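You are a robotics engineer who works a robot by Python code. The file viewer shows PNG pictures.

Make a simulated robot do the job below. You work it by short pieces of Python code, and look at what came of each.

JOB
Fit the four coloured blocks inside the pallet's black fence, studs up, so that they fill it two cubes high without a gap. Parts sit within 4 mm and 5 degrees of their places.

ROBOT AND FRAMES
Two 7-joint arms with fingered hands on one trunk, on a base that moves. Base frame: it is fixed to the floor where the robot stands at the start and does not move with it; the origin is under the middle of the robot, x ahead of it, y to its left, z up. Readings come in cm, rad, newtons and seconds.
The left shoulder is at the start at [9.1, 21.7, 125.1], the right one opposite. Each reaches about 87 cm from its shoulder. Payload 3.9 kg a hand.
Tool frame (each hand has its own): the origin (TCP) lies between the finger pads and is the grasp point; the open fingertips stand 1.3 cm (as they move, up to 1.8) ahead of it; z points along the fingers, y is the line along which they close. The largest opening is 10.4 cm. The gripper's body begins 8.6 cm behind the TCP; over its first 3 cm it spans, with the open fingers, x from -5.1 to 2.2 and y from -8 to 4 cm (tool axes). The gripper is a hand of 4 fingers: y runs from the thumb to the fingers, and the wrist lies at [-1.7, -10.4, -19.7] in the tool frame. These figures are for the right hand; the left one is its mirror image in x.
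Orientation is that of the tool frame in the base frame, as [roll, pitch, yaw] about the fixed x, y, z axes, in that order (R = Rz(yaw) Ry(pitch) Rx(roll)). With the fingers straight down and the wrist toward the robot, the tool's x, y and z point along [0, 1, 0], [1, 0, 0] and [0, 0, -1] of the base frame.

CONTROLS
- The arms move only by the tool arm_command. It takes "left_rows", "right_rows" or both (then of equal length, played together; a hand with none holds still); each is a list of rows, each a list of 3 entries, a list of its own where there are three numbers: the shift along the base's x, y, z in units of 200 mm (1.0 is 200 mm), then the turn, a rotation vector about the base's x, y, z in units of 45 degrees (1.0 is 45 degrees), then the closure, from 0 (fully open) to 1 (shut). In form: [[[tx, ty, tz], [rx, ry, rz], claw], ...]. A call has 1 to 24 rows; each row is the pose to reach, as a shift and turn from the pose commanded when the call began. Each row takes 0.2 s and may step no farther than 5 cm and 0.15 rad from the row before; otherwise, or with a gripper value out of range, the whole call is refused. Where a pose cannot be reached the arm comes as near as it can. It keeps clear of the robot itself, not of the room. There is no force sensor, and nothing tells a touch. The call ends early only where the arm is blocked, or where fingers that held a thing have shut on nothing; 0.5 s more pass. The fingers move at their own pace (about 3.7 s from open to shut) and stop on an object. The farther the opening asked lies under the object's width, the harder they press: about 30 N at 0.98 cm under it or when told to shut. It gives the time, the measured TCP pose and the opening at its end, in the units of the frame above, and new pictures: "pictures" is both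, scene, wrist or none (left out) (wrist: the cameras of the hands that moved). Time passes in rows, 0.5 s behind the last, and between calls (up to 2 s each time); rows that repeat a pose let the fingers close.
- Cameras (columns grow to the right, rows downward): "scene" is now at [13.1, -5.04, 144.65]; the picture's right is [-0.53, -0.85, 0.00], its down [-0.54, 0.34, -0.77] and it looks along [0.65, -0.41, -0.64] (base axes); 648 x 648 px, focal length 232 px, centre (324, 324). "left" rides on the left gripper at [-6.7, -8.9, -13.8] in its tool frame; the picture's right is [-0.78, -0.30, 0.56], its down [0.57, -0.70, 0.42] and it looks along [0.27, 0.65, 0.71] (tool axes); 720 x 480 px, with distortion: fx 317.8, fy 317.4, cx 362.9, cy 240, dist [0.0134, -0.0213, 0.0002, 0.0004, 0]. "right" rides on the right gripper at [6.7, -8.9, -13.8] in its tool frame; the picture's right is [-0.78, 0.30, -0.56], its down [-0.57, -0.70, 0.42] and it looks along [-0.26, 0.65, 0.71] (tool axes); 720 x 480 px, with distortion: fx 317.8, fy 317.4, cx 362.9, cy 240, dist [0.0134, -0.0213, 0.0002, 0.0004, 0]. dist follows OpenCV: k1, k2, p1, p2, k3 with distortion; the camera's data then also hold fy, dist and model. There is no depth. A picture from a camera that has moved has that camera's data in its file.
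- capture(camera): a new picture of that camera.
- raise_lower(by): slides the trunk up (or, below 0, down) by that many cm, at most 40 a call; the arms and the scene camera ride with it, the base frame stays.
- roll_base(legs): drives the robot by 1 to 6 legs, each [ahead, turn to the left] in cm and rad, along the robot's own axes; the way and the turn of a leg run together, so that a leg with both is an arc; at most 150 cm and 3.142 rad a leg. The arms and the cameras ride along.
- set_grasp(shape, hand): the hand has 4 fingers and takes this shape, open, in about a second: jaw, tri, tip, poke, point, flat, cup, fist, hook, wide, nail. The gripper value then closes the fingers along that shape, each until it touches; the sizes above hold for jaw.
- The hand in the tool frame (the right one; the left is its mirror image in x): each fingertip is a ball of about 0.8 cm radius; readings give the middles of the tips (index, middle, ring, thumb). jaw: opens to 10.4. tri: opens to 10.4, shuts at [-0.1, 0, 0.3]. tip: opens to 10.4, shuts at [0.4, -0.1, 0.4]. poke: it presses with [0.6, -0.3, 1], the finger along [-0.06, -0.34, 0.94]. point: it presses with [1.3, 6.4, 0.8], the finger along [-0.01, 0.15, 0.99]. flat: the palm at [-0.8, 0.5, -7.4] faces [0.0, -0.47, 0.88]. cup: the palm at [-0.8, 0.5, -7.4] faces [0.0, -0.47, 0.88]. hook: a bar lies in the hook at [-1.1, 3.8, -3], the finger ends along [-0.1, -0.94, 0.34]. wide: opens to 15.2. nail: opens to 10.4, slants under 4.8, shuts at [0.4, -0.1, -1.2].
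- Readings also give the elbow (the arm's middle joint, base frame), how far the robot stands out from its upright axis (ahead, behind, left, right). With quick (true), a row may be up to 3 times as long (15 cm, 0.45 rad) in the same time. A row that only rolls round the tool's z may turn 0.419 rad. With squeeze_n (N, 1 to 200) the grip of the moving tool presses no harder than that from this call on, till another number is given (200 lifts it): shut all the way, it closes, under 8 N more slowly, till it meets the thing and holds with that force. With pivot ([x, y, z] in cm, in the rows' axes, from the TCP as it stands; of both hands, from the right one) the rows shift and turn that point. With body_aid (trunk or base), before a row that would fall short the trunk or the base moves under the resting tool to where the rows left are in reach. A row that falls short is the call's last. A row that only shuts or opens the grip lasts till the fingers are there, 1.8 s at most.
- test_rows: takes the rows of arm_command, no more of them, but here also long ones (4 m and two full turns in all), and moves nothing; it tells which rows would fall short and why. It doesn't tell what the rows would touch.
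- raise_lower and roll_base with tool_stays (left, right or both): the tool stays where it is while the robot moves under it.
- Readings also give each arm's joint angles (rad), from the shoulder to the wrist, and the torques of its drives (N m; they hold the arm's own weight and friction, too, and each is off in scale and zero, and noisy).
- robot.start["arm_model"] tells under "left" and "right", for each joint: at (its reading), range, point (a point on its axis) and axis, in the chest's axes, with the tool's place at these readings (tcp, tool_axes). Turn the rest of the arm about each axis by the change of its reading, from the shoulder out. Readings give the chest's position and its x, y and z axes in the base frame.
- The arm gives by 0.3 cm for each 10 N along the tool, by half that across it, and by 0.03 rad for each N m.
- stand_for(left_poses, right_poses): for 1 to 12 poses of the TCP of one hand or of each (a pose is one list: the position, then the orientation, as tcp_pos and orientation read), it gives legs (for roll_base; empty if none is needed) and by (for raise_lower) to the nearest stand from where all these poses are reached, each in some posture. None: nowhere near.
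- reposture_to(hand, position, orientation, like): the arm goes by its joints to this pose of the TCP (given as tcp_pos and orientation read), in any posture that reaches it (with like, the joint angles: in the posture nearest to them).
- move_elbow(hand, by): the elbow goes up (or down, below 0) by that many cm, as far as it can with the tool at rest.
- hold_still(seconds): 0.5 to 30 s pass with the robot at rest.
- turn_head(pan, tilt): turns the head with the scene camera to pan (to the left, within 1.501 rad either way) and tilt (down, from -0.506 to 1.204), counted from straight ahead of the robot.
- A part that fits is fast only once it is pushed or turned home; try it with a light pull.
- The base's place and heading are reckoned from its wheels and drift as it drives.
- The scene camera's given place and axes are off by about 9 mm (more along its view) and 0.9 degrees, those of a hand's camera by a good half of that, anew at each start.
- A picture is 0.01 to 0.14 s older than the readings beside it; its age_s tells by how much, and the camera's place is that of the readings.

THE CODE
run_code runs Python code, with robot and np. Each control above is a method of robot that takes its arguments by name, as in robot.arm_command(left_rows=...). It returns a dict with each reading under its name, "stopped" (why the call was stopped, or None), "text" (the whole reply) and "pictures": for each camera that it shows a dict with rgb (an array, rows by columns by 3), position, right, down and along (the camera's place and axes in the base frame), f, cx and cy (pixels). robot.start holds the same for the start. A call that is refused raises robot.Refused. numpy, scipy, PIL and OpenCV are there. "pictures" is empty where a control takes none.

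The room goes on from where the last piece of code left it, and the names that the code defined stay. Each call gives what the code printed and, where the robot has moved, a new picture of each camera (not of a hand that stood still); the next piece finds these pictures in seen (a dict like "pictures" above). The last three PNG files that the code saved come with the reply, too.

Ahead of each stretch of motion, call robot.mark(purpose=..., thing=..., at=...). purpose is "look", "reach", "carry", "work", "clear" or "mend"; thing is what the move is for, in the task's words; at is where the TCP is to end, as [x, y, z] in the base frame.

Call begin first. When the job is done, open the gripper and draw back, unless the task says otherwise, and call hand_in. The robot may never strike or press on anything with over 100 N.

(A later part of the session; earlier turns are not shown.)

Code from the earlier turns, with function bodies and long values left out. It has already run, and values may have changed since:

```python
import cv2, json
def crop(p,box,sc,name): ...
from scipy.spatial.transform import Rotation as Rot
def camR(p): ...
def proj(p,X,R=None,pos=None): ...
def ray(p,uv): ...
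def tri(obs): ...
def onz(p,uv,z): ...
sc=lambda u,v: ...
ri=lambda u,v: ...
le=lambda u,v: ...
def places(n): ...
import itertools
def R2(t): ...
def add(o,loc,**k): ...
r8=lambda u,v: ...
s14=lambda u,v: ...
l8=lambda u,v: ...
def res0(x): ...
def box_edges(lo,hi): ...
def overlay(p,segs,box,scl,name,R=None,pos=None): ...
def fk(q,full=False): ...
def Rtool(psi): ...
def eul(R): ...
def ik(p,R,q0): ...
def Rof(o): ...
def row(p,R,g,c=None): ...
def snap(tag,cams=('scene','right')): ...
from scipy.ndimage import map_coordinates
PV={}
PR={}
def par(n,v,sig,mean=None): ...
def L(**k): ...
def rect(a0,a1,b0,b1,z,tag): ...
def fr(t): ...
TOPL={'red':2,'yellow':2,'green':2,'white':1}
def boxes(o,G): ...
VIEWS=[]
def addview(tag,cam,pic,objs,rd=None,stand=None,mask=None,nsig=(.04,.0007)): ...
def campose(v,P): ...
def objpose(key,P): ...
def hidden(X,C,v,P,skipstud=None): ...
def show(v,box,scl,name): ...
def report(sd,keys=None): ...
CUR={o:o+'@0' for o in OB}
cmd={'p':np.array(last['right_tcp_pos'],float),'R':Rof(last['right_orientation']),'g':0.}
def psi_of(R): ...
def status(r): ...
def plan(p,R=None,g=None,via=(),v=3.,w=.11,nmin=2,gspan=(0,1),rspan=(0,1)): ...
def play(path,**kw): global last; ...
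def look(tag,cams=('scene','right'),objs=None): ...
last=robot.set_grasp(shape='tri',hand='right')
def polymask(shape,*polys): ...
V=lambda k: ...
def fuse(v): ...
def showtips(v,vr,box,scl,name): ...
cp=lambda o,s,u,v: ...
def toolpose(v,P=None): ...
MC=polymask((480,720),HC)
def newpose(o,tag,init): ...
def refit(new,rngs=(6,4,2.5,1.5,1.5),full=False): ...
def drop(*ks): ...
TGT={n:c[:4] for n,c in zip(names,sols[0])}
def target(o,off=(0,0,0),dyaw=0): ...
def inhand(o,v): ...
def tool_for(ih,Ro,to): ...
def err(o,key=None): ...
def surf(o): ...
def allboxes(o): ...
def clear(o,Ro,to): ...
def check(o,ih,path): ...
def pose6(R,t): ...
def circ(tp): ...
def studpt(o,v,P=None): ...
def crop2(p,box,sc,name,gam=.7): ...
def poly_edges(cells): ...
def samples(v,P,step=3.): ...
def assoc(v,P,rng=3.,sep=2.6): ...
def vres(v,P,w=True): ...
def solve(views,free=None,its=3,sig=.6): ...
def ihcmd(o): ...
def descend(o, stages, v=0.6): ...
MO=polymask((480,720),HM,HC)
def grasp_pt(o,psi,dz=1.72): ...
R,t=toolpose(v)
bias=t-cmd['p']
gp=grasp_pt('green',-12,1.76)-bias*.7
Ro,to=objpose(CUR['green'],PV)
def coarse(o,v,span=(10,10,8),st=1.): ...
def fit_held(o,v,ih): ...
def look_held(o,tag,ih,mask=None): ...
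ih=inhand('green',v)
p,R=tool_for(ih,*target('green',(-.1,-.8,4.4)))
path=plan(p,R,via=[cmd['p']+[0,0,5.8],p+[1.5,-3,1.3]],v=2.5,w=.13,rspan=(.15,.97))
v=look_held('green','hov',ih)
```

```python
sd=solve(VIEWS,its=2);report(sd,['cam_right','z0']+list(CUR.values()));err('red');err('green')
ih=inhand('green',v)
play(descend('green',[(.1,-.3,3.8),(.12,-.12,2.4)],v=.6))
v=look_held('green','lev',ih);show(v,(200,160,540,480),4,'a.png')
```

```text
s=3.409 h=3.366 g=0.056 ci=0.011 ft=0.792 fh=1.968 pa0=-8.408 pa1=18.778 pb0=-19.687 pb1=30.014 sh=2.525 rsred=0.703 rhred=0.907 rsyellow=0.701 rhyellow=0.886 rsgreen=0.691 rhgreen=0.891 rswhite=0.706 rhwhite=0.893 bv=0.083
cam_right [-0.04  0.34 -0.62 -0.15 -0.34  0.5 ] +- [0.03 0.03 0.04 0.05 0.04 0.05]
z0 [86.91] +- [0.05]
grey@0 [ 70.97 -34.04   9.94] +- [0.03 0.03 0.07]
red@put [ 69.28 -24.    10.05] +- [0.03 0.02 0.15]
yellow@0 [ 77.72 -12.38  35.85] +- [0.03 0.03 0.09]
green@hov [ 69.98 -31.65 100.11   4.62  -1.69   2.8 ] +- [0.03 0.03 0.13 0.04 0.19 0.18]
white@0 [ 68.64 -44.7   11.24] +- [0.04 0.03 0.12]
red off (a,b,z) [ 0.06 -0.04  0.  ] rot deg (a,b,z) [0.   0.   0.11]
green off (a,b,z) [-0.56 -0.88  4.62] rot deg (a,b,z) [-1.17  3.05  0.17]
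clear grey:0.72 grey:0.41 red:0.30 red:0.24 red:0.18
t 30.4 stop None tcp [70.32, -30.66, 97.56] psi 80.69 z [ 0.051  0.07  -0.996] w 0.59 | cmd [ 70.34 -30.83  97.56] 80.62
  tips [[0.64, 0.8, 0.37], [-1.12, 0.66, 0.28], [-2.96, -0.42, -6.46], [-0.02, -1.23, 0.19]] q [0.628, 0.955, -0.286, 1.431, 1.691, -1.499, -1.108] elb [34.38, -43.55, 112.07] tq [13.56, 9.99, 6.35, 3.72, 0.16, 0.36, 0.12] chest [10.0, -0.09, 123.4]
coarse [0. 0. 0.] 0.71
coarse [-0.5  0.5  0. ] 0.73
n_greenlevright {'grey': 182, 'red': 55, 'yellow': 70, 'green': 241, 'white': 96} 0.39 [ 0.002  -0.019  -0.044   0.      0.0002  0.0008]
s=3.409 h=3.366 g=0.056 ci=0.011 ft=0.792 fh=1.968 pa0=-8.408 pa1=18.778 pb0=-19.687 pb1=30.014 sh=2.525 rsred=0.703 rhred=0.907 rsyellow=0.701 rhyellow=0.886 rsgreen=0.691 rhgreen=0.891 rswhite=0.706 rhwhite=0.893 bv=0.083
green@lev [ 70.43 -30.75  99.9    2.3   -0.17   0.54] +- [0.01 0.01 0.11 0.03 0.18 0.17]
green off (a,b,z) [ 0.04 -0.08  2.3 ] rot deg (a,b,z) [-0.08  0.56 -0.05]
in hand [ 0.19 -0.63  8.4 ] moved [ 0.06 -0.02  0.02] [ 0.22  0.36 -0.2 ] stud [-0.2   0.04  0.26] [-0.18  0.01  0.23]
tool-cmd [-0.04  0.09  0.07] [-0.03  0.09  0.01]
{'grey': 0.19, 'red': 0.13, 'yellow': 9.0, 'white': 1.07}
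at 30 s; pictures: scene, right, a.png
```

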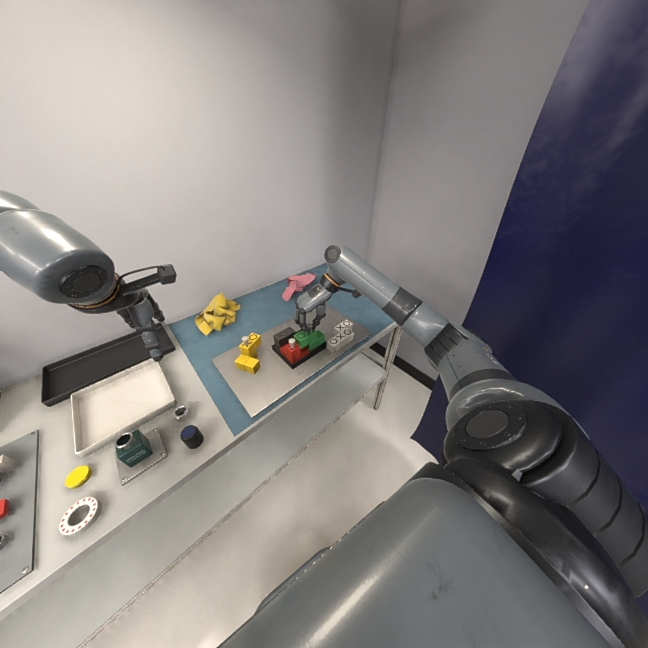

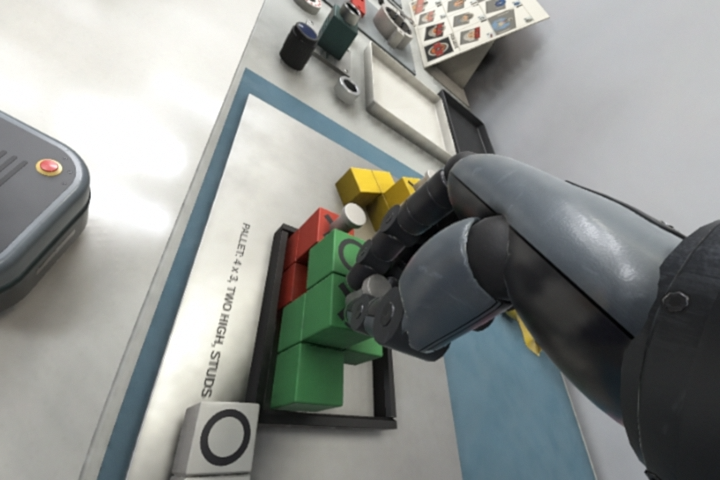

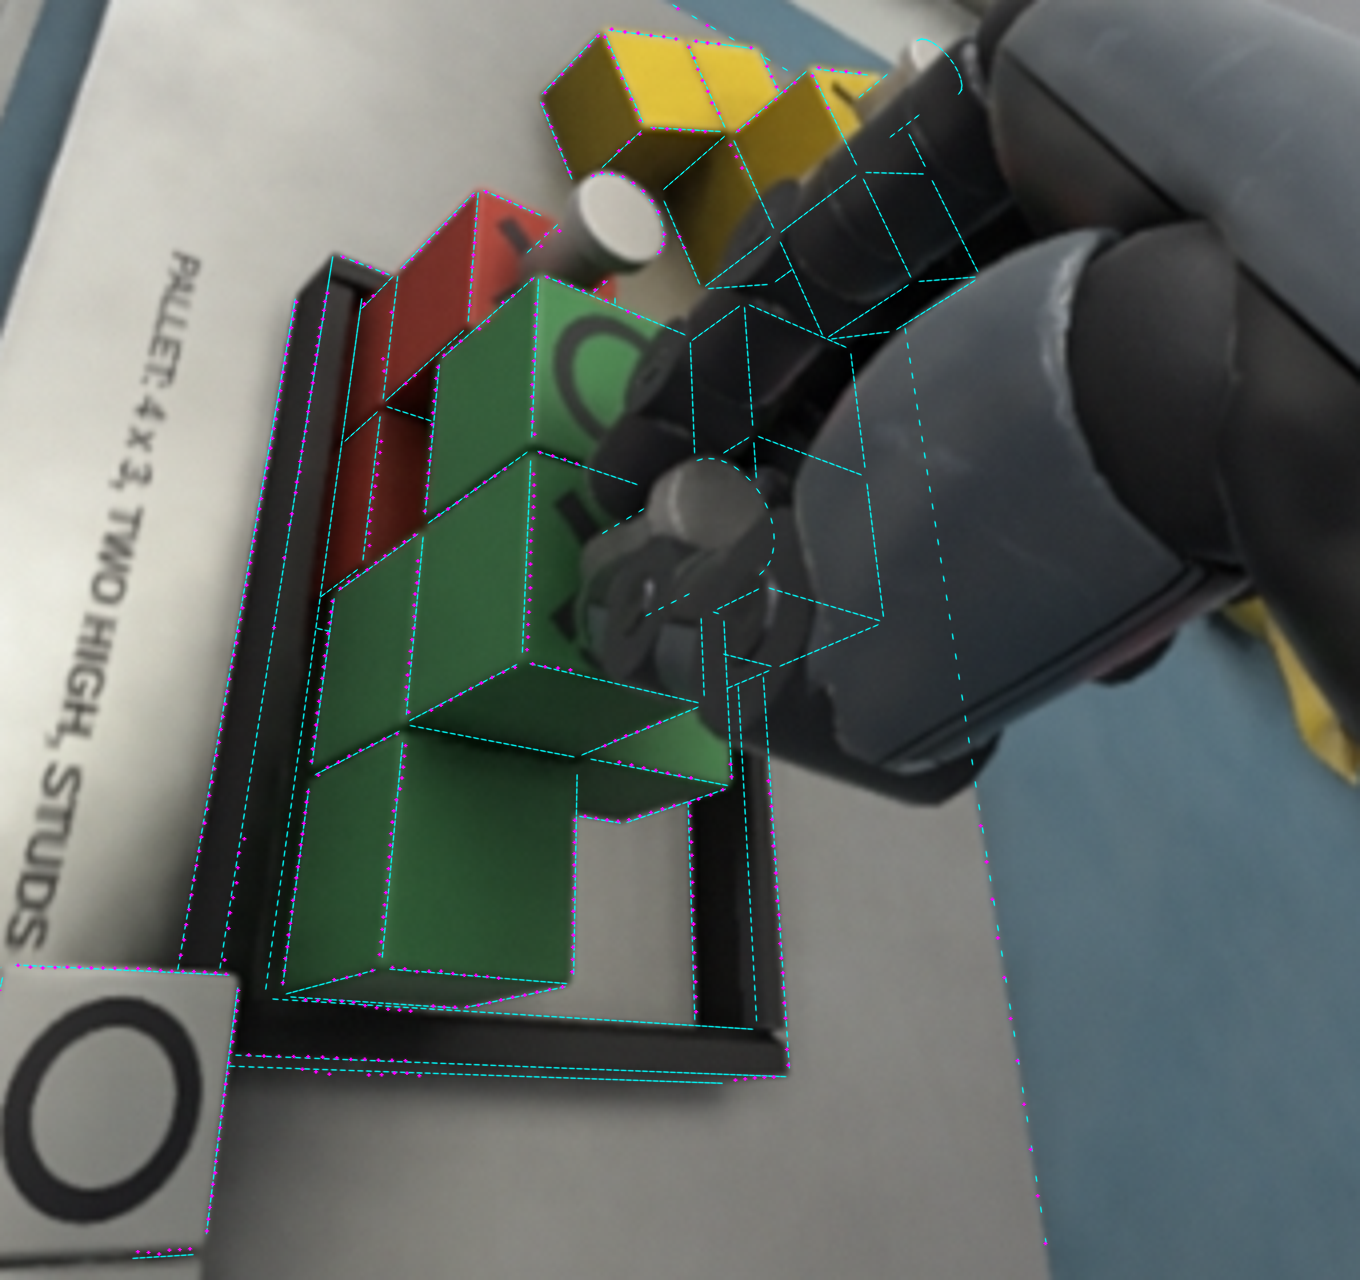

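```python
ih=inhand('green',v)
play(descend('green',[(.06,-.02,1.8),(-.01,-.01,-.03)],v=.5))
v=look_held('green','in',ih);show(v,(200,160,540,480),4,'a.png')
```

```text
clear grey:0.08 grey:0.05 grey:0.05 grey:0.05 grey:0.05 red:-0.03
t 32.0 stop None tcp [70.37, -30.8, 95.37] psi 80.68 z [ 0.061  0.071 -0.996] w 0.59 | cmd [ 70.2  -30.8   95.23] 80.71
  tips [[0.64, 0.8, 0.37], [-1.12, 0.66, 0.28], [-2.96, -0.42, -6.46], [-0.02, -1.23, 0.19]] q [0.602, 0.951, -0.312, 1.424, 1.693, -1.452, -1.147] elb [33.71, -43.46, 111.5] tq [13.46, 10.11, 6.18, 3.72, 0.06, 0.26, 0.11] chest [10.01, -0.08, 123.35]
coarse [0. 1. 0.] 0.71
coarse [ 0.  -0.5 -0.5] 0.72
n_greeninright {'grey': 252, 'red': 54, 'yellow': 71, 'green': 171, 'white': 102} 0.37 [-0.0425 -0.0758 -0.0253  0.0002 -0.0003  0.0007]
s=3.409 h=3.366 g=0.056 ci=0.011 ft=0.792 fh=1.968 pa0=-8.408 pa1=18.778 pb0=-19.687 pb1=30.014 sh=2.525 rsred=0.703 rhred=0.907 rsyellow=0.701 rhyellow=0.886 rsgreen=0.691 rhgreen=0.891 rswhite=0.706 rhwhite=0.893 bv=0.083
green@in [ 70.35 -30.73  99.97   0.03  -0.11   0.53] +- [0.02 0.02 0.12 0.03 0.24 0.27]
green off (a,b,z) [-0.05 -0.04  0.03] rot deg (a,b,z) [-0.01  0.54  0.02]
in hand [ 0.27 -0.64  8.39] moved [ 0.08 -0.02 -0.01] [ 0.22  0.56 -0.06] stud [-0.19  0.05  0.25] [-0.18  0.01  0.26]
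tool-cmd [0.01 0.05 0.13] [-0.01  0.04 -0.06]
{'grey': 0.02, 'red': 0.02, 'yellow': 9.0, 'white': 0.99}
at 32 s; pictures: scene, right, a.png
```

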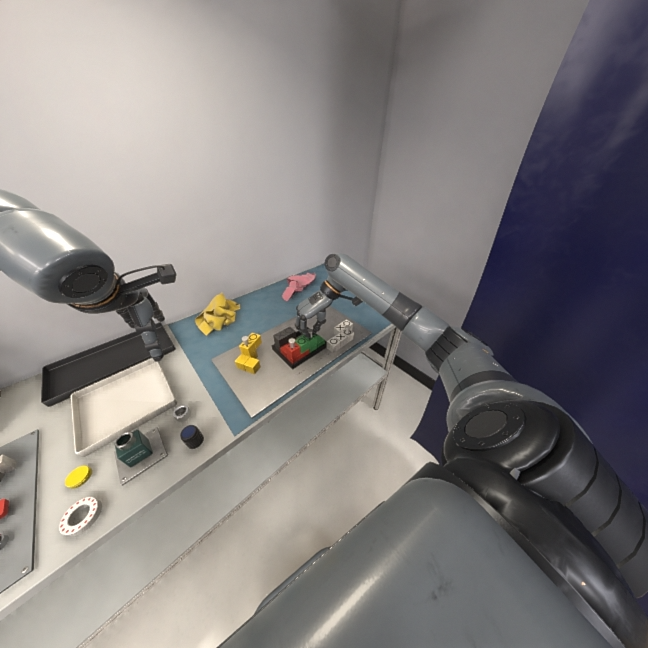

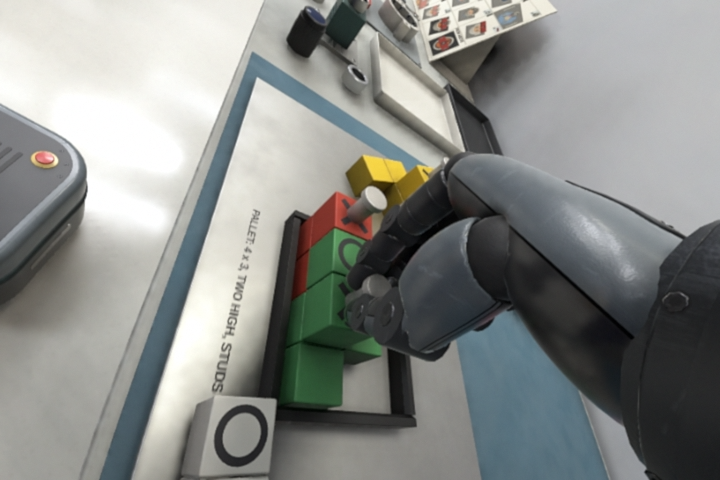

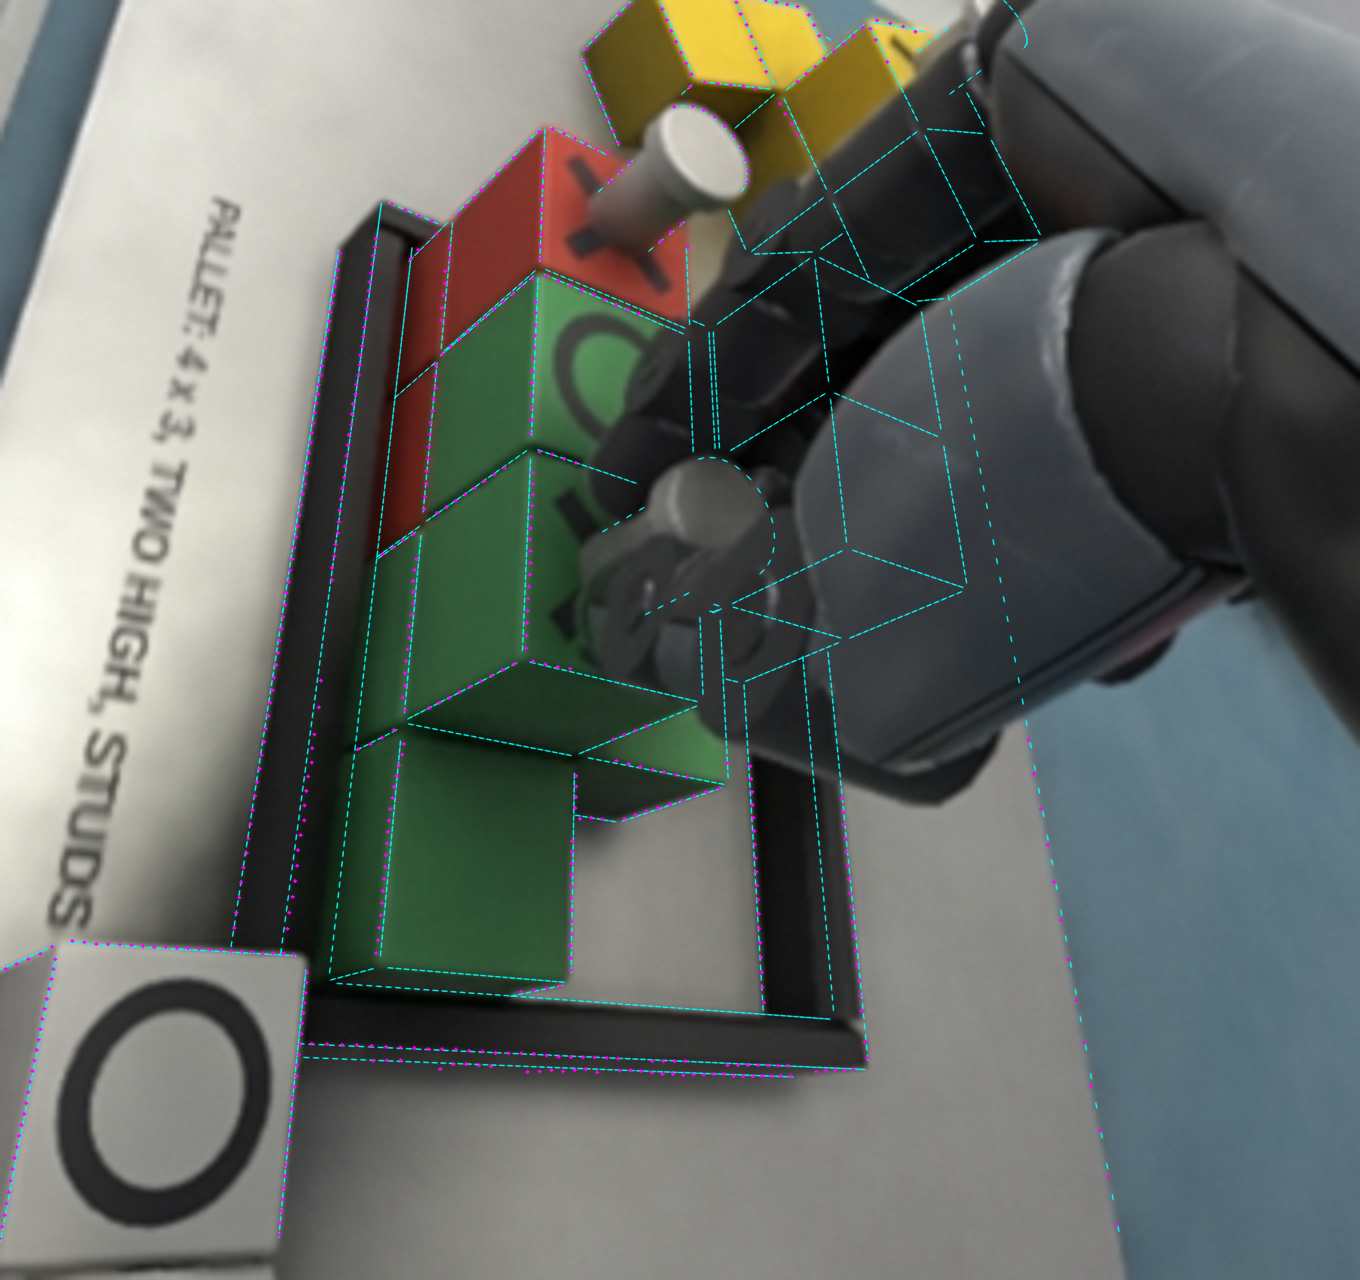

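```python
def rest(o):
    q=PV[CUR[o]];k=o+'@put'
    if TGT[o][3]: par(k,np.r_[q[:3],PV['G'][2],0,0],[2,2,.3,1,.1,.1])
    else: par(k,q[:3],[2,2,.3])
    CUR[o]=k
PS=100
gp=grasp_pt('yellow',PS,1.76);tp=target('yellow')[1]+[0,0,8.5]
chk=[(cmd['p']+[0,0,5],cmd['R']),(gp+[0,0,4],Rtool(PS)),(gp,Rtool(PS)),(gp+[0,-1,7],Rtool(PS)),(tp+[3,8,9],Rtool(40)),(tp+[0,0,6],Rtool(PS-118)),(tp,Rtool(PS-118))]
t=robot.test_rows(right_rows=[row(a,b,.7) for a,b in chk])['text'];print(t)
assert t.startswith('every')
robot.mark(purpose='clear',thing='green block',at=(cmd['p']+[0,0,3]).tolist())
play([(cmd['p'],cmd['R'],.73)]);rest('green');assert last['right_grip_width']>2.4
v=look('greenput',('right',))[0];v['mask']=MO;refit([v],(3,2,1.5));err('green')
robot.mark(purpose='reach',thing='yellow block',at=gp.tolist())
path=plan(gp+[0,0,4],Rtool(PS),.62,via=[cmd['p']+[0,0,3.5],cmd['p']+[.5,1,7],gp+[-.7,-2,7]],v=3,rspan=(.15,.95),gspan=(.3,1))
play(path)
vs=look('yellowpre',('right',));v=vs[0];v['mask']=MO;refit([v],full=True);err('red');err('green');show(v,(100,100,540,480),3,'b.png')
```

```text
every row is in reach
right fingertips at the last pose, as now bent (base frame): [[75.3, -33.0, 95.2], [74.7, -34.6, 95.2], [73.0, -36.1, 102.0], [73.2, -33.0, 95.3]]
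t 33.5 stop None tcp [70.11, -30.73, 95.39] psi 80.63 z [ 0.064  0.071 -0.995] w 2.95 | cmd [ 70.2  -30.8   95.23] 80.71
  tips [[0.85, 2.21, 0.37], [-1.06, 2.19, 0.37], [-2.99, -0.78, -5.41], [-0.04, -2.25, 0.32]] q [0.6, 0.953, -0.311, 1.426, 1.691, -1.45, -1.147] elb [33.84, -43.61, 111.58] tq [12.73, 9.89, 5.72, 3.09, 0.13, 0.13, 0.16] chest [9.96, -0.07, 123.35]
n_greenputright {'grey': 226, 'red': 48, 'yellow': 58, 'green': 137, 'white': 100} 0.36 [ 0.021   0.0141 -0.0002 -0.0006  0.0001  0.0003]
s=3.409 h=3.366 g=0.056 ci=0.011 ft=0.792 fh=1.968 pa0=-8.408 pa1=18.778 pb0=-19.687 pb1=30.014 sh=2.525 rsred=0.703 rhred=0.907 rsyellow=0.701 rhyellow=0.886 rsgreen=0.691 rhgreen=0.891 rswhite=0.706 rhwhite=0.893 bv=0.083
green@put [ 70.38 -30.71  99.98] +- [0.01 0.01 0.12]
green off (a,b,z) [-0.01 -0.03  0.  ] rot deg (a,b,z) [0.   0.   0.03]
t 36.1 stop None tcp [77.67, -12.38, 99.42] psi 99.95 z [-0.003 -0.003 -1.   ] w 3.87 | cmd [ 77.64 -12.49  99.4 ] 100.00
  tips [[0.87, 2.73, 0.41], [-1.12, 2.78, 0.45], [-2.99, -0.78, -5.41], [0.0, -2.84, 0.23]] q [1.187, 0.489, -0.583, 0.843, 1.562, -1.621, -1.286] elb [46.27, -28.17, 117.35] tq [16.93, 5.62, 3.54, 3.97, -0.03, 0.12, 0.07] chest [9.96, -0.09, 123.35]
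n_yellowpreright {'grey': 184, 'red': 141, 'yellow': 234, 'green': 12} 0.5 [ 0.021   0.0112 -0.0525  0.0005  0.0007 -0.0001]
s=3.411 h=3.370 g=0.056 ci=0.012 ft=0.793 fh=1.969 pa0=-8.400 pa1=18.782 pb0=-19.698 pb1=30.023 sh=2.525 rsred=0.703 rhred=0.907 rsyellow=0.704 rhyellow=0.886 rsgreen=0.692 rhgreen=0.890 rswhite=0.706 rhwhite=0.893 bv=0.088
cam_right [-0.04  0.34 -0.64 -0.14 -0.34  0.49] +- [0.02 0.02 0.03 0.04 0.04 0.04]
z0 [86.9] +- [0.04]
grey@0 [ 70.98 -34.04   9.96] +- [0.02 0.02 0.06]
red@put [ 69.27 -24.01  10.23] +- [0.02 0.02 0.1 ]
yellow@0 [ 77.71 -12.36  35.89] +- [0.03 0.03 0.08]
green@put [ 70.38 -30.71  99.99] +- [0.02 0.02 0.12]
white@0 [ 68.65 -44.7   11.26] +- [0.03 0.03 0.1 ]
red off (a,b,z) [ 0.05 -0.05  0.  ] rot deg (a,b,z) [0.   0.   0.27]
green off (a,b,z) [-0.01 -0.03  0.  ] rot deg (a,b,z) [0.   0.   0.02]
at 36 s; pictures: scene, right, b.png
```

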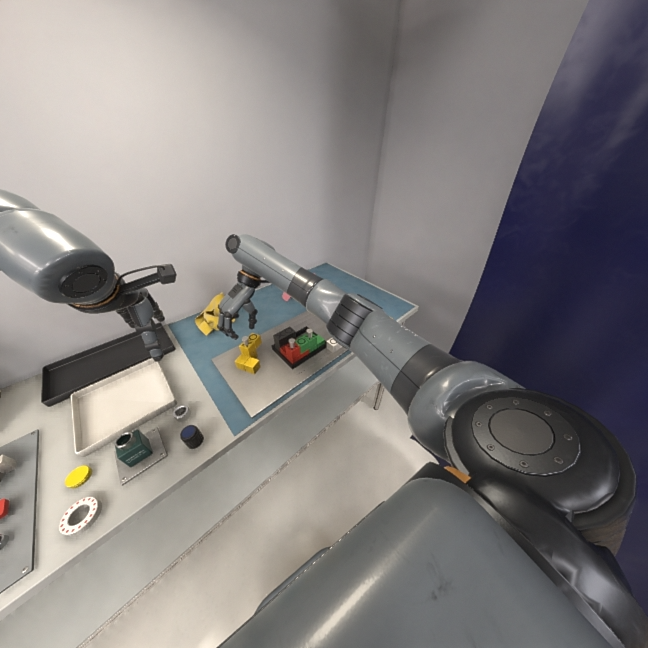

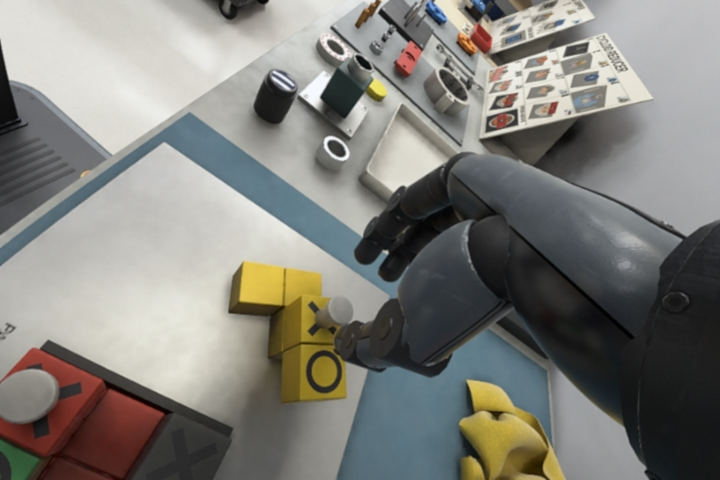

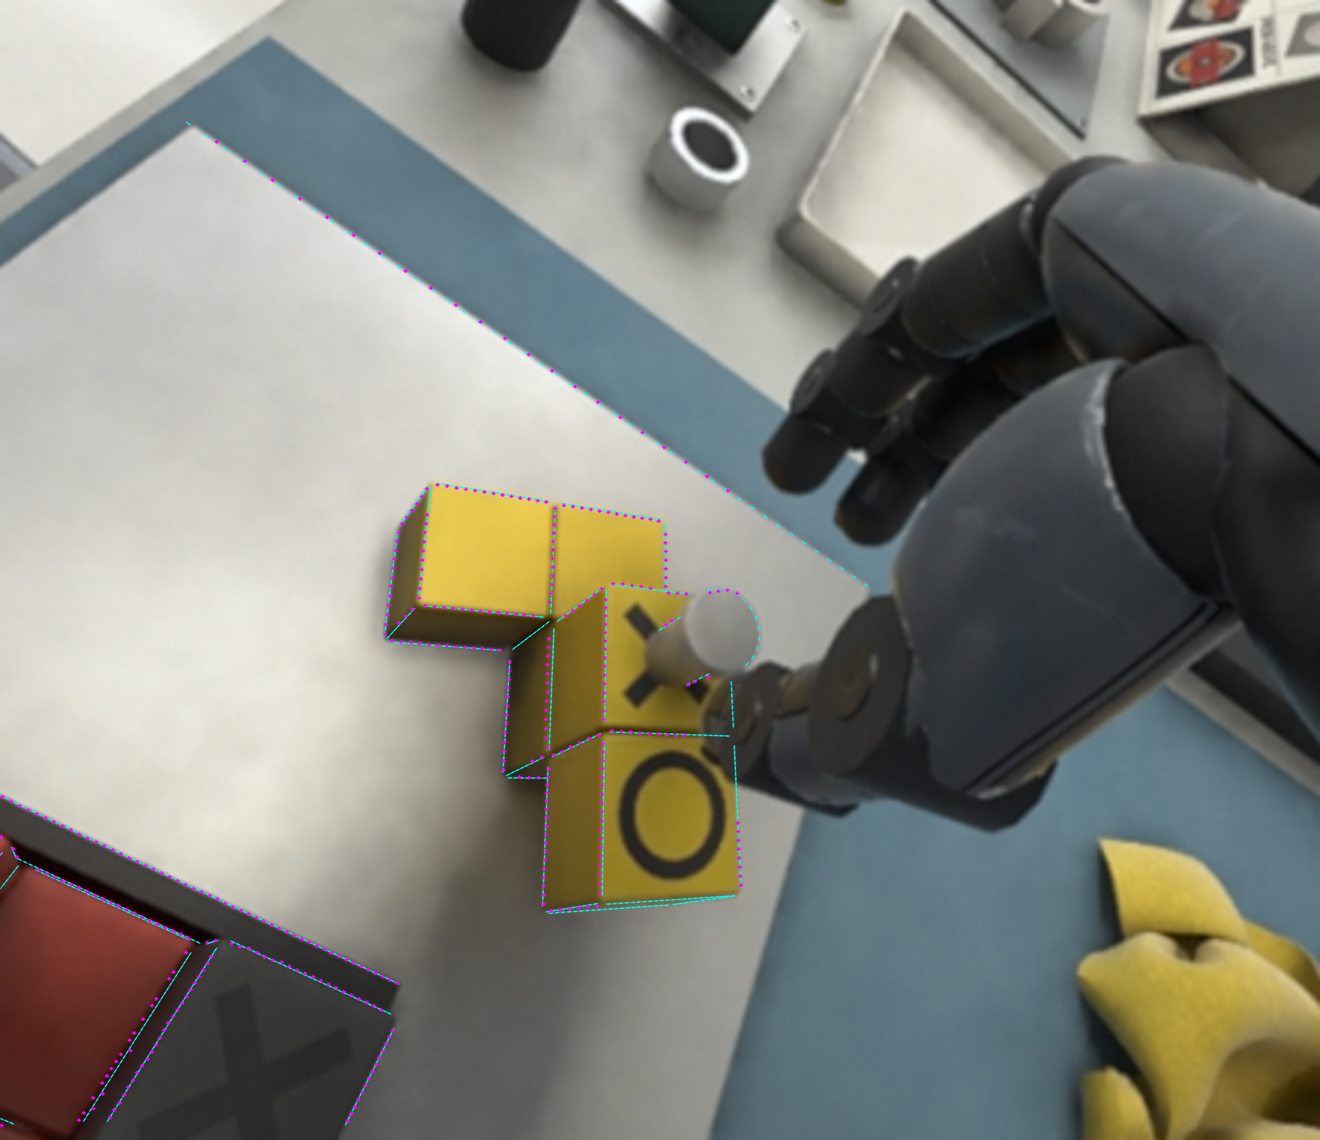

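```python
SO=np.array([-.15,.08,0])
R,t=toolpose(v);bias=t-cmd['p'];print('bias',bias)
gp=grasp_pt('yellow',PS,1.74)-bias*.7
play(plan(gp,Rtool(PS),.72,via=[gp+[0,0,2]],v=1.5)+[(gp,Rtool(PS),1.)]*2,squeeze_n=25)
assert .35<last['right_grip_width']<1.3
Ro,to=objpose(CUR['yellow'],PV);R=Rof(last['right_orientation']);ih=(R.T@Ro,R.T@(to-np.array(last['right_tcp_pos'])))
v=look_held('yellow','grip',ih);show(v,(200,200,540,480),4,'a.png')
ih=inhand('yellow',v)
p,R=tool_for(ih,*target('yellow',(.7,-.8,4.6)))
path=plan(p,R,via=[cmd['p']+[0,0,5],cmd['p']+[1,-3,9],p+[3.5,5,4.8],p+[1,-.5,3.5]],v=2.5,w=.125,rspan=(.1,.95))
print(len(path),check('yellow',ih,path),psi_of(R))
print(robot.test_rows(right_rows=[row(*s) for s in path])['text'])
```

```text
bias [-0.00932135  0.05650189  0.12598703]
t 39.1 stop None tcp [77.55, -12.55, 95.44] psi 99.95 z [-0.001  0.    -1.   ] w 0.41 | cmd [ 77.58 -12.51  95.29] 100.00
  tips [[0.73, 0.8, 0.44], [-1.12, 0.88, 0.38], [-3.01, -0.66, -6.0], [-0.01, -1.12, 0.3]] q [1.145, 0.457, -0.593, 0.798, 1.538, -1.571, -1.346] elb [46.16, -27.68, 115.69] tq [17.34, 5.32, 3.56, 4.12, 0.04, 0.02, 0.09] chest [9.99, -0.07, 123.35]
coarse [-1.  1. -1.] 0.84
coarse [ 0.   0.  -0.5] 0.84
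n_yellowgripright {'grey': 175, 'red': 140, 'yellow': 272, 'green': 6} 0.55 [ 0.0493 -0.0238  0.047   0.0001  0.0012  0.0003]
s=3.411 h=3.370 g=0.056 ci=0.012 ft=0.793 fh=1.969 pa0=-8.400 pa1=18.782 pb0=-19.698 pb1=30.023 sh=2.525 rsred=0.703 rhred=0.907 rsyellow=0.704 rhyellow=0.886 rsgreen=0.692 rhgreen=0.890 rswhite=0.706 rhwhite=0.893 bv=0.088
yellow@grip [ 77.62 -12.48  33.84  -0.03  -0.97   0.93] +- [0.01 0.02 0.12 0.03 0.16 0.15]
yellow off (a,b,z) [ 6.86 20.09 -0.03] rot deg (a,b,z) [  0.56   1.48 113.87]
in hand [-0.13  0.02  8.48] moved [ 0.07 -0.13 -0.07] [0.8  1.08 1.97] stud [-0.28  0.13  0.29] [-0.23  0.14  0.35]
tool-cmd [-0.08 -0.01  0.06] [ 0.01  0.04 -0.14]
{'grey': 2.98, 'red': 6.5, 'green': 9.0, 'white': 9.0}
clear grey:3.08 grey:3.37 grey:3.87 grey:3.87 grey:3.53 grey:3.58 grey:4.14 grey:3.72 grey:2.78 grey:2.24 grey:2.33 grey:2.42 grey:2.47 grey:2.49 grey:2.47 grey:2.40 grey:2.25 grey:1.98 grey:1.45 grey:1.00 grey:1.19 grey:1.04 grey:0.94 grey:0.91
24 0.9123054328798812 -14.005714358422683
every row is in reach
right fingertips at the last pose, as now bent (base frame): [[76.1, -33.3, 99.6], [75.7, -35.0, 99.7], [73.7, -36.4, 106.1], [74.0, -33.5, 99.7]]
at 39 s; pictures: scene, right, a.png
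```

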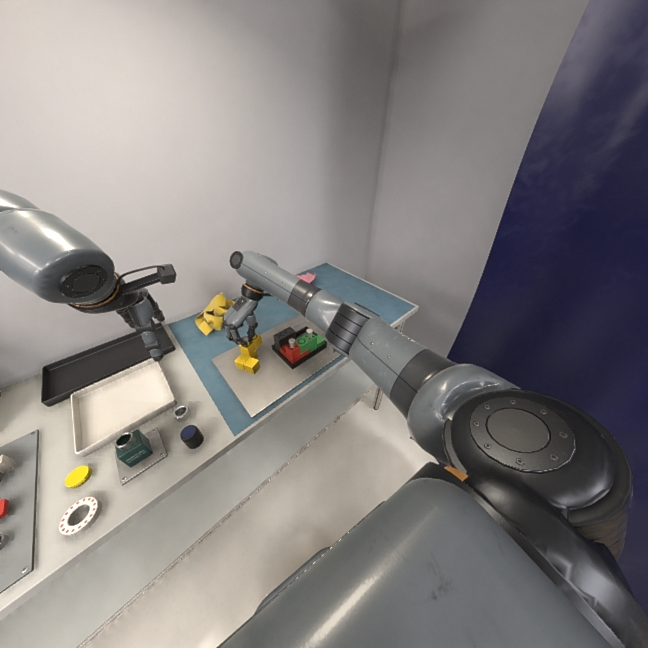

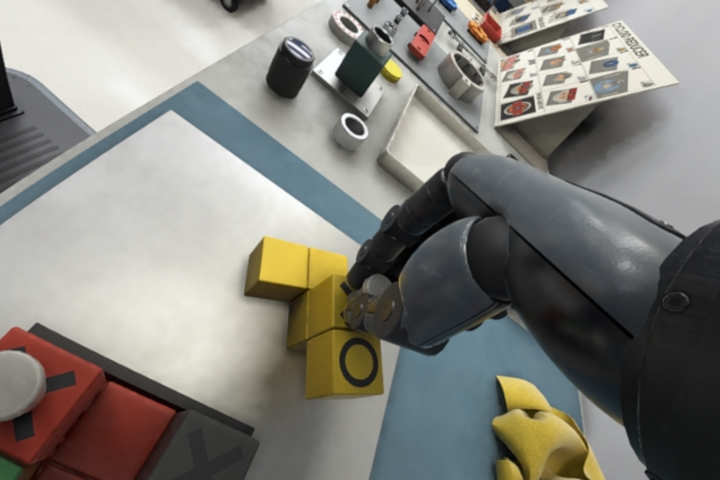

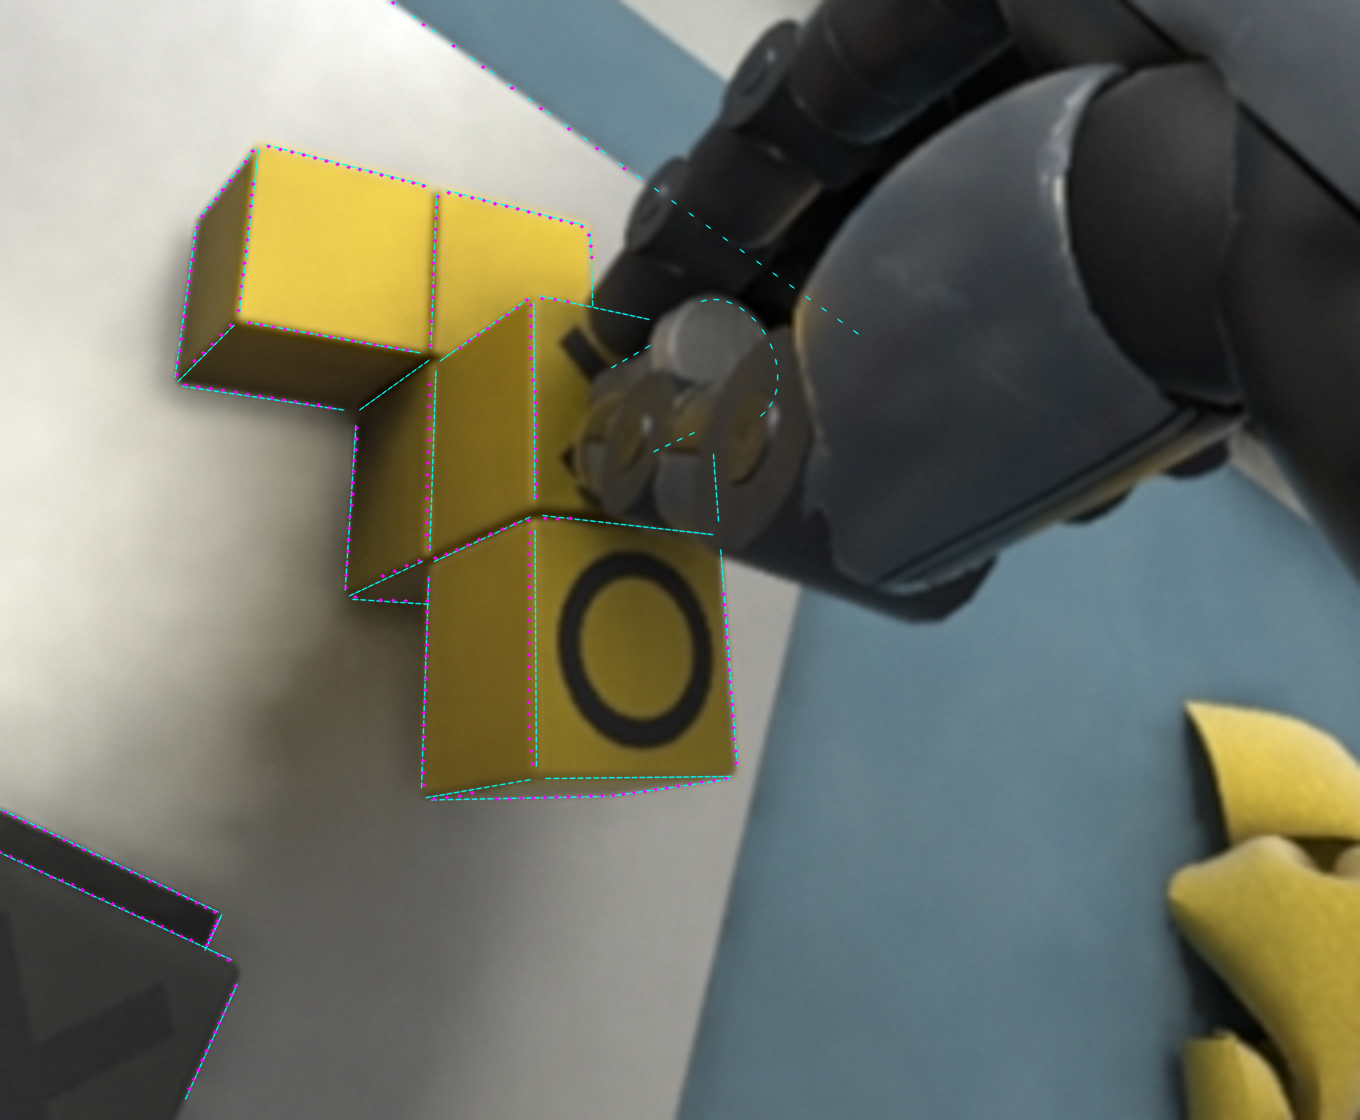

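```python
robot.mark(purpose='carry',thing='yellow block',at=tool_for(ih,*target('yellow'))[0].tolist())
path=plan(p,R,via=[cmd['p']+[0,0,5],cmd['p']+[1,-3,9],p+[3.5,5,4.8],p+[1,-.8,3.9]],v=2.5,w=.125,rspan=(.1,.95))
assert check('yellow',ih,path)>.8
play(path)
v=look_held('yellow','hov',ih);show(v,(120,160,500,480),4,'a.png')
```

```text
clear grey:3.08 grey:3.38 grey:3.87 grey:3.87 grey:3.54 grey:3.61 grey:4.19 grey:3.63 grey:2.69 grey:2.22 grey:2.35 grey:2.43 grey:2.48 grey:2.50 grey:2.50 grey:2.45 grey:2.35 grey:2.14 grey:1.63 grey:1.22 grey:1.28 grey:1.08 grey:0.95 grey:0.91
t 44.1 stop None tcp [75.29, -33.68, 100.01] psi -13.73 z [ 0.009 -0.02  -1.   ] w 0.24 | cmd [ 75.1  -33.81  99.97] -14.01
  tips [[0.73, 0.8, 0.44], [-1.12, 0.88, 0.38], [-2.96, -0.43, -6.43], [-0.01, -1.13, 0.2]] q [0.557, 0.995, -0.469, 1.77, 0.649, -1.333, 0.84] elb [32.52, -44.25, 111.36] tq [13.12, 8.64, 7.15, 3.64, -1.4, 0.55, 0.14] chest [10.02, -0.09, 123.36]
coarse [1. 3. 0.] 0.78
coarse [-0.5  0.5 -1. ] 0.78
n_yellowhovright {'grey': 337, 'red': 158, 'yellow': 274, 'green': 95, 'white': 148} 0.59 [-0.0171 -0.071  -0.0414 -0.0022  0.0009 -0.0009]
s=3.411 h=3.370 g=0.056 ci=0.012 ft=0.793 fh=1.969 pa0=-8.400 pa1=18.782 pb0=-19.698 pb1=30.023 sh=2.525 rsred=0.703 rhred=0.907 rsyellow=0.704 rhyellow=0.886 rsgreen=0.692 rhgreen=0.890 rswhite=0.706 rhwhite=0.893 bv=0.088
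yellow@hov [ 74.81 -33.91 -80.31   4.66   0.7    3.6 ] +- [0.01 0.01 0.12 0.03 0.16 0.14]
yellow off (a,b,z) [ 0.39 -0.54  4.66] rot deg (a,b,z) [ 1.3   3.42 -0.27]
in hand [-0.15 -0.42  8.5 ] moved [-0.03 -0.44  0.02] [ 3.48 -0.14  0.4 ] stud [-0.28  0.19  0.33] [-0.23  0.13  0.29]
tool-cmd [0.1  0.12 0.08] [-0.01  0.19  0.2 ]
{'grey': 0.66, 'red': 1.51, 'green': 0.81, 'white': 5.0}
at 44 s; pictures: scene, right, a.png
```

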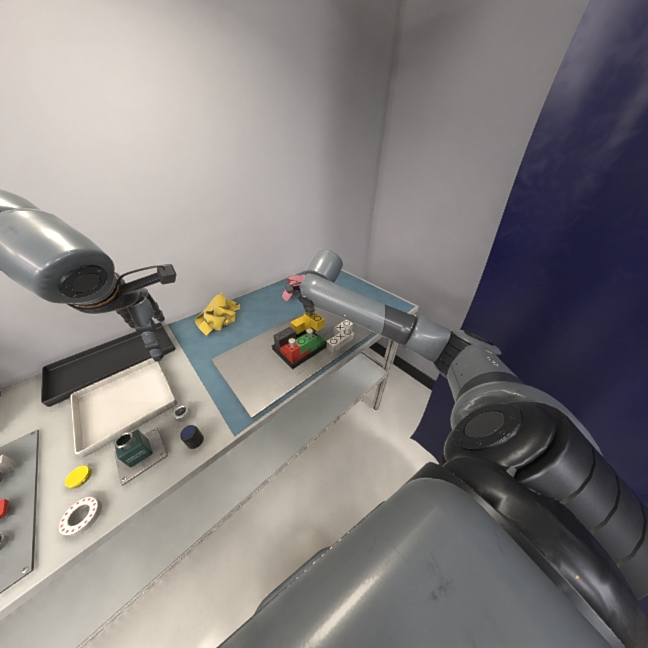

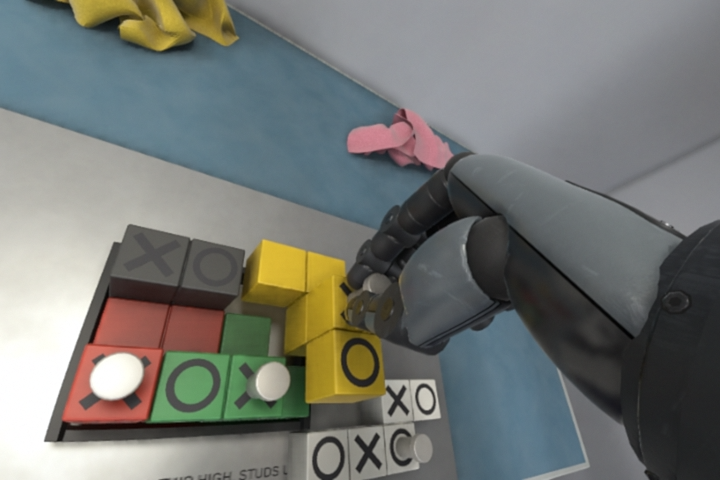

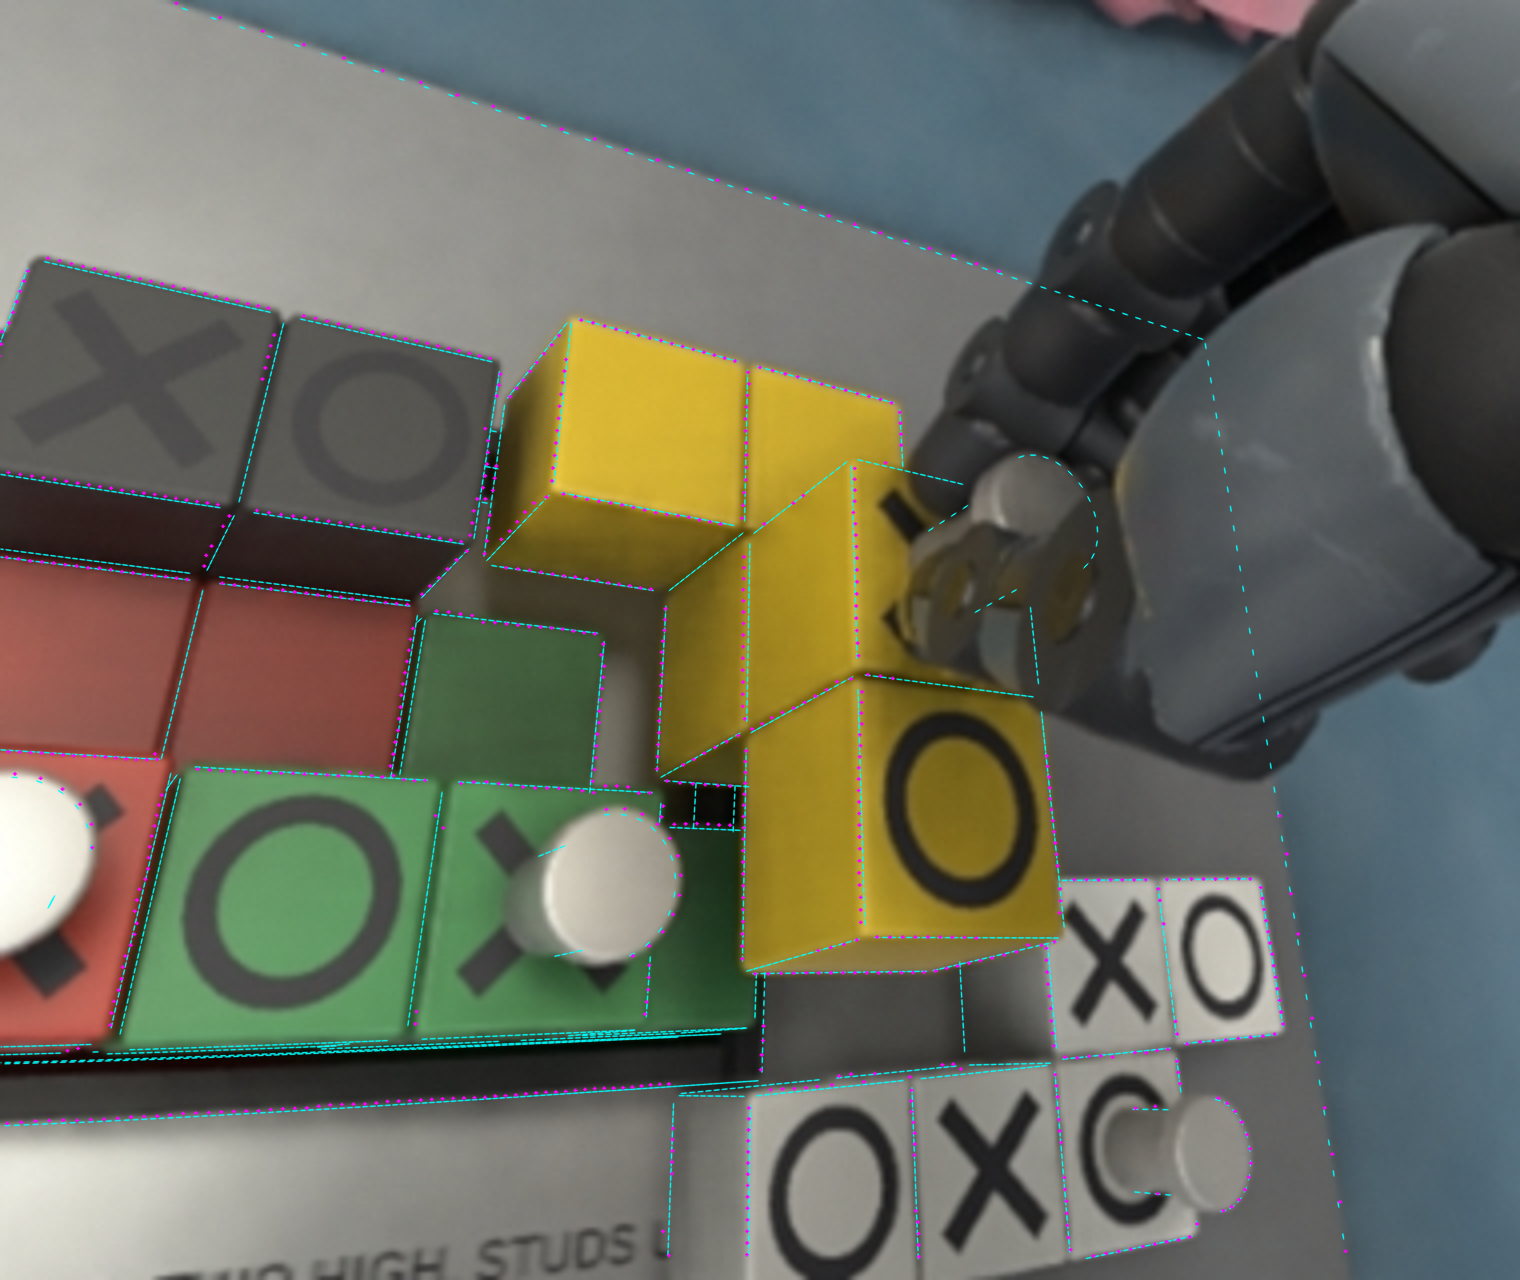

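```python
for w in VIEWS[-8:]: assoc(w,PV,1.5)
sd=solve(VIEWS,its=2);report(sd,['cam_right','z0']+list(CUR.values()));err('red');err('green');err('yellow')
ih=inhand('yellow',v)
play(descend('yellow',[(.28,-.28,3.9),(.17,-.15,2.4)],v=.6))
v=look_held('yellow','lev',ih);show(v,(120,160,500,480),4,'a.png')
```

```text
s=3.409 h=3.371 g=0.057 ci=0.017 ft=0.788 fh=1.961 pa0=-8.308 pa1=18.783 pb0=-19.706 pb1=30.015 sh=2.518 rsred=0.704 rhred=0.913 rsyellow=0.705 rhyellow=0.889 rsgreen=0.694 rhgreen=0.905 rswhite=0.715 rhwhite=0.893 bv=0.089
cam_right [-0.06  0.34 -0.63 -0.16 -0.32  0.47] +- [0.02 0.02 0.03 0.04 0.03 0.04]
z0 [86.89] +- [0.04]
grey@0 [ 70.97 -34.04   9.95] +- [0.02 0.02 0.06]
red@put [ 69.25 -24.02  10.33] +- [0.02 0.02 0.08]
yellow@hov [ 74.79 -33.92 -80.32   4.65   0.65   3.62] +- [0.03 0.02 0.13 0.03 0.16 0.14]
green@put [ 70.37 -30.73 100.01] +- [0.02 0.02 0.1 ]
white@0 [ 68.64 -44.69  11.27] +- [0.03 0.03 0.09]
red off (a,b,z) [ 0.03 -0.06  0.  ] rot deg (a,b,z) [0.   0.   0.39]
green off (a,b,z) [-0.03 -0.04  0.  ] rot deg (a,b,z) [0.   0.   0.06]
yellow off (a,b,z) [ 0.37 -0.54  4.65] rot deg (a,b,z) [ 1.26  3.46 -0.27]
clear grey:0.53 grey:0.39 gree:0.31 gree:0.27 gree:0.22
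t 45.4 stop None tcp [74.13, -33.33, 97.78] psi -13.83 z [ 0.069 -0.036 -0.997] w 0.24 | cmd [ 74.3  -33.37  97.72] -13.75
  tips [[0.73, 0.8, 0.44], [-1.12, 0.88, 0.38], [-2.96, -0.43, -6.43], [-0.01, -1.13, 0.2]] q [0.461, 0.993, -0.475, 1.829, 0.536, -1.255, 0.902] elb [30.29, -44.74, 109.88] tq [12.4, 8.53, 7.34, 3.97, -1.48, 0.55, 0.17] chest [10.0, -0.1, 123.36]
coarse [0. 0. 0.] 0.79
coarse [ 0.  -0.5  0. ] 0.79
n_yellowlevright {'grey': 276, 'red': 181, 'yellow': 188, 'green': 154, 'white': 169} 0.44 [-0.0875 -0.0718 -0.0051  0.0018  0.0008 -0.0004]
s=3.409 h=3.371 g=0.057 ci=0.017 ft=0.788 fh=1.961 pa0=-8.308 pa1=18.783 pb0=-19.706 pb1=30.015 sh=2.518 rsred=0.704 rhred=0.913 rsyellow=0.705 rhyellow=0.889 rsgreen=0.694 rhgreen=0.905 rswhite=0.715 rhwhite=0.893 bv=0.089
yellow@lev [ 74.35 -33.63 -80.31   2.43  -0.5    0.21] +- [0.02 0.02 0.16 0.02 0.23 0.17]
yellow off (a,b,z) [-0.01 -0.18  2.43] rot deg (a,b,z) [-0.45  0.29 -0.26]
in hand [-0.16 -0.47  8.46] moved [-0.01 -0.04 -0.03] [ 0.13 -0.37 -0.07] stud [-0.23  0.16  0.29] [-0.23  0.13  0.32]
tool-cmd [-0.05  0.08  0.06] [-0.17  0.18 -0.06]
{'grey': 0.28, 'red': 0.28, 'green': 0.12, 'white': 2.68}
at 45 s; pictures: scene, right, a.png
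```

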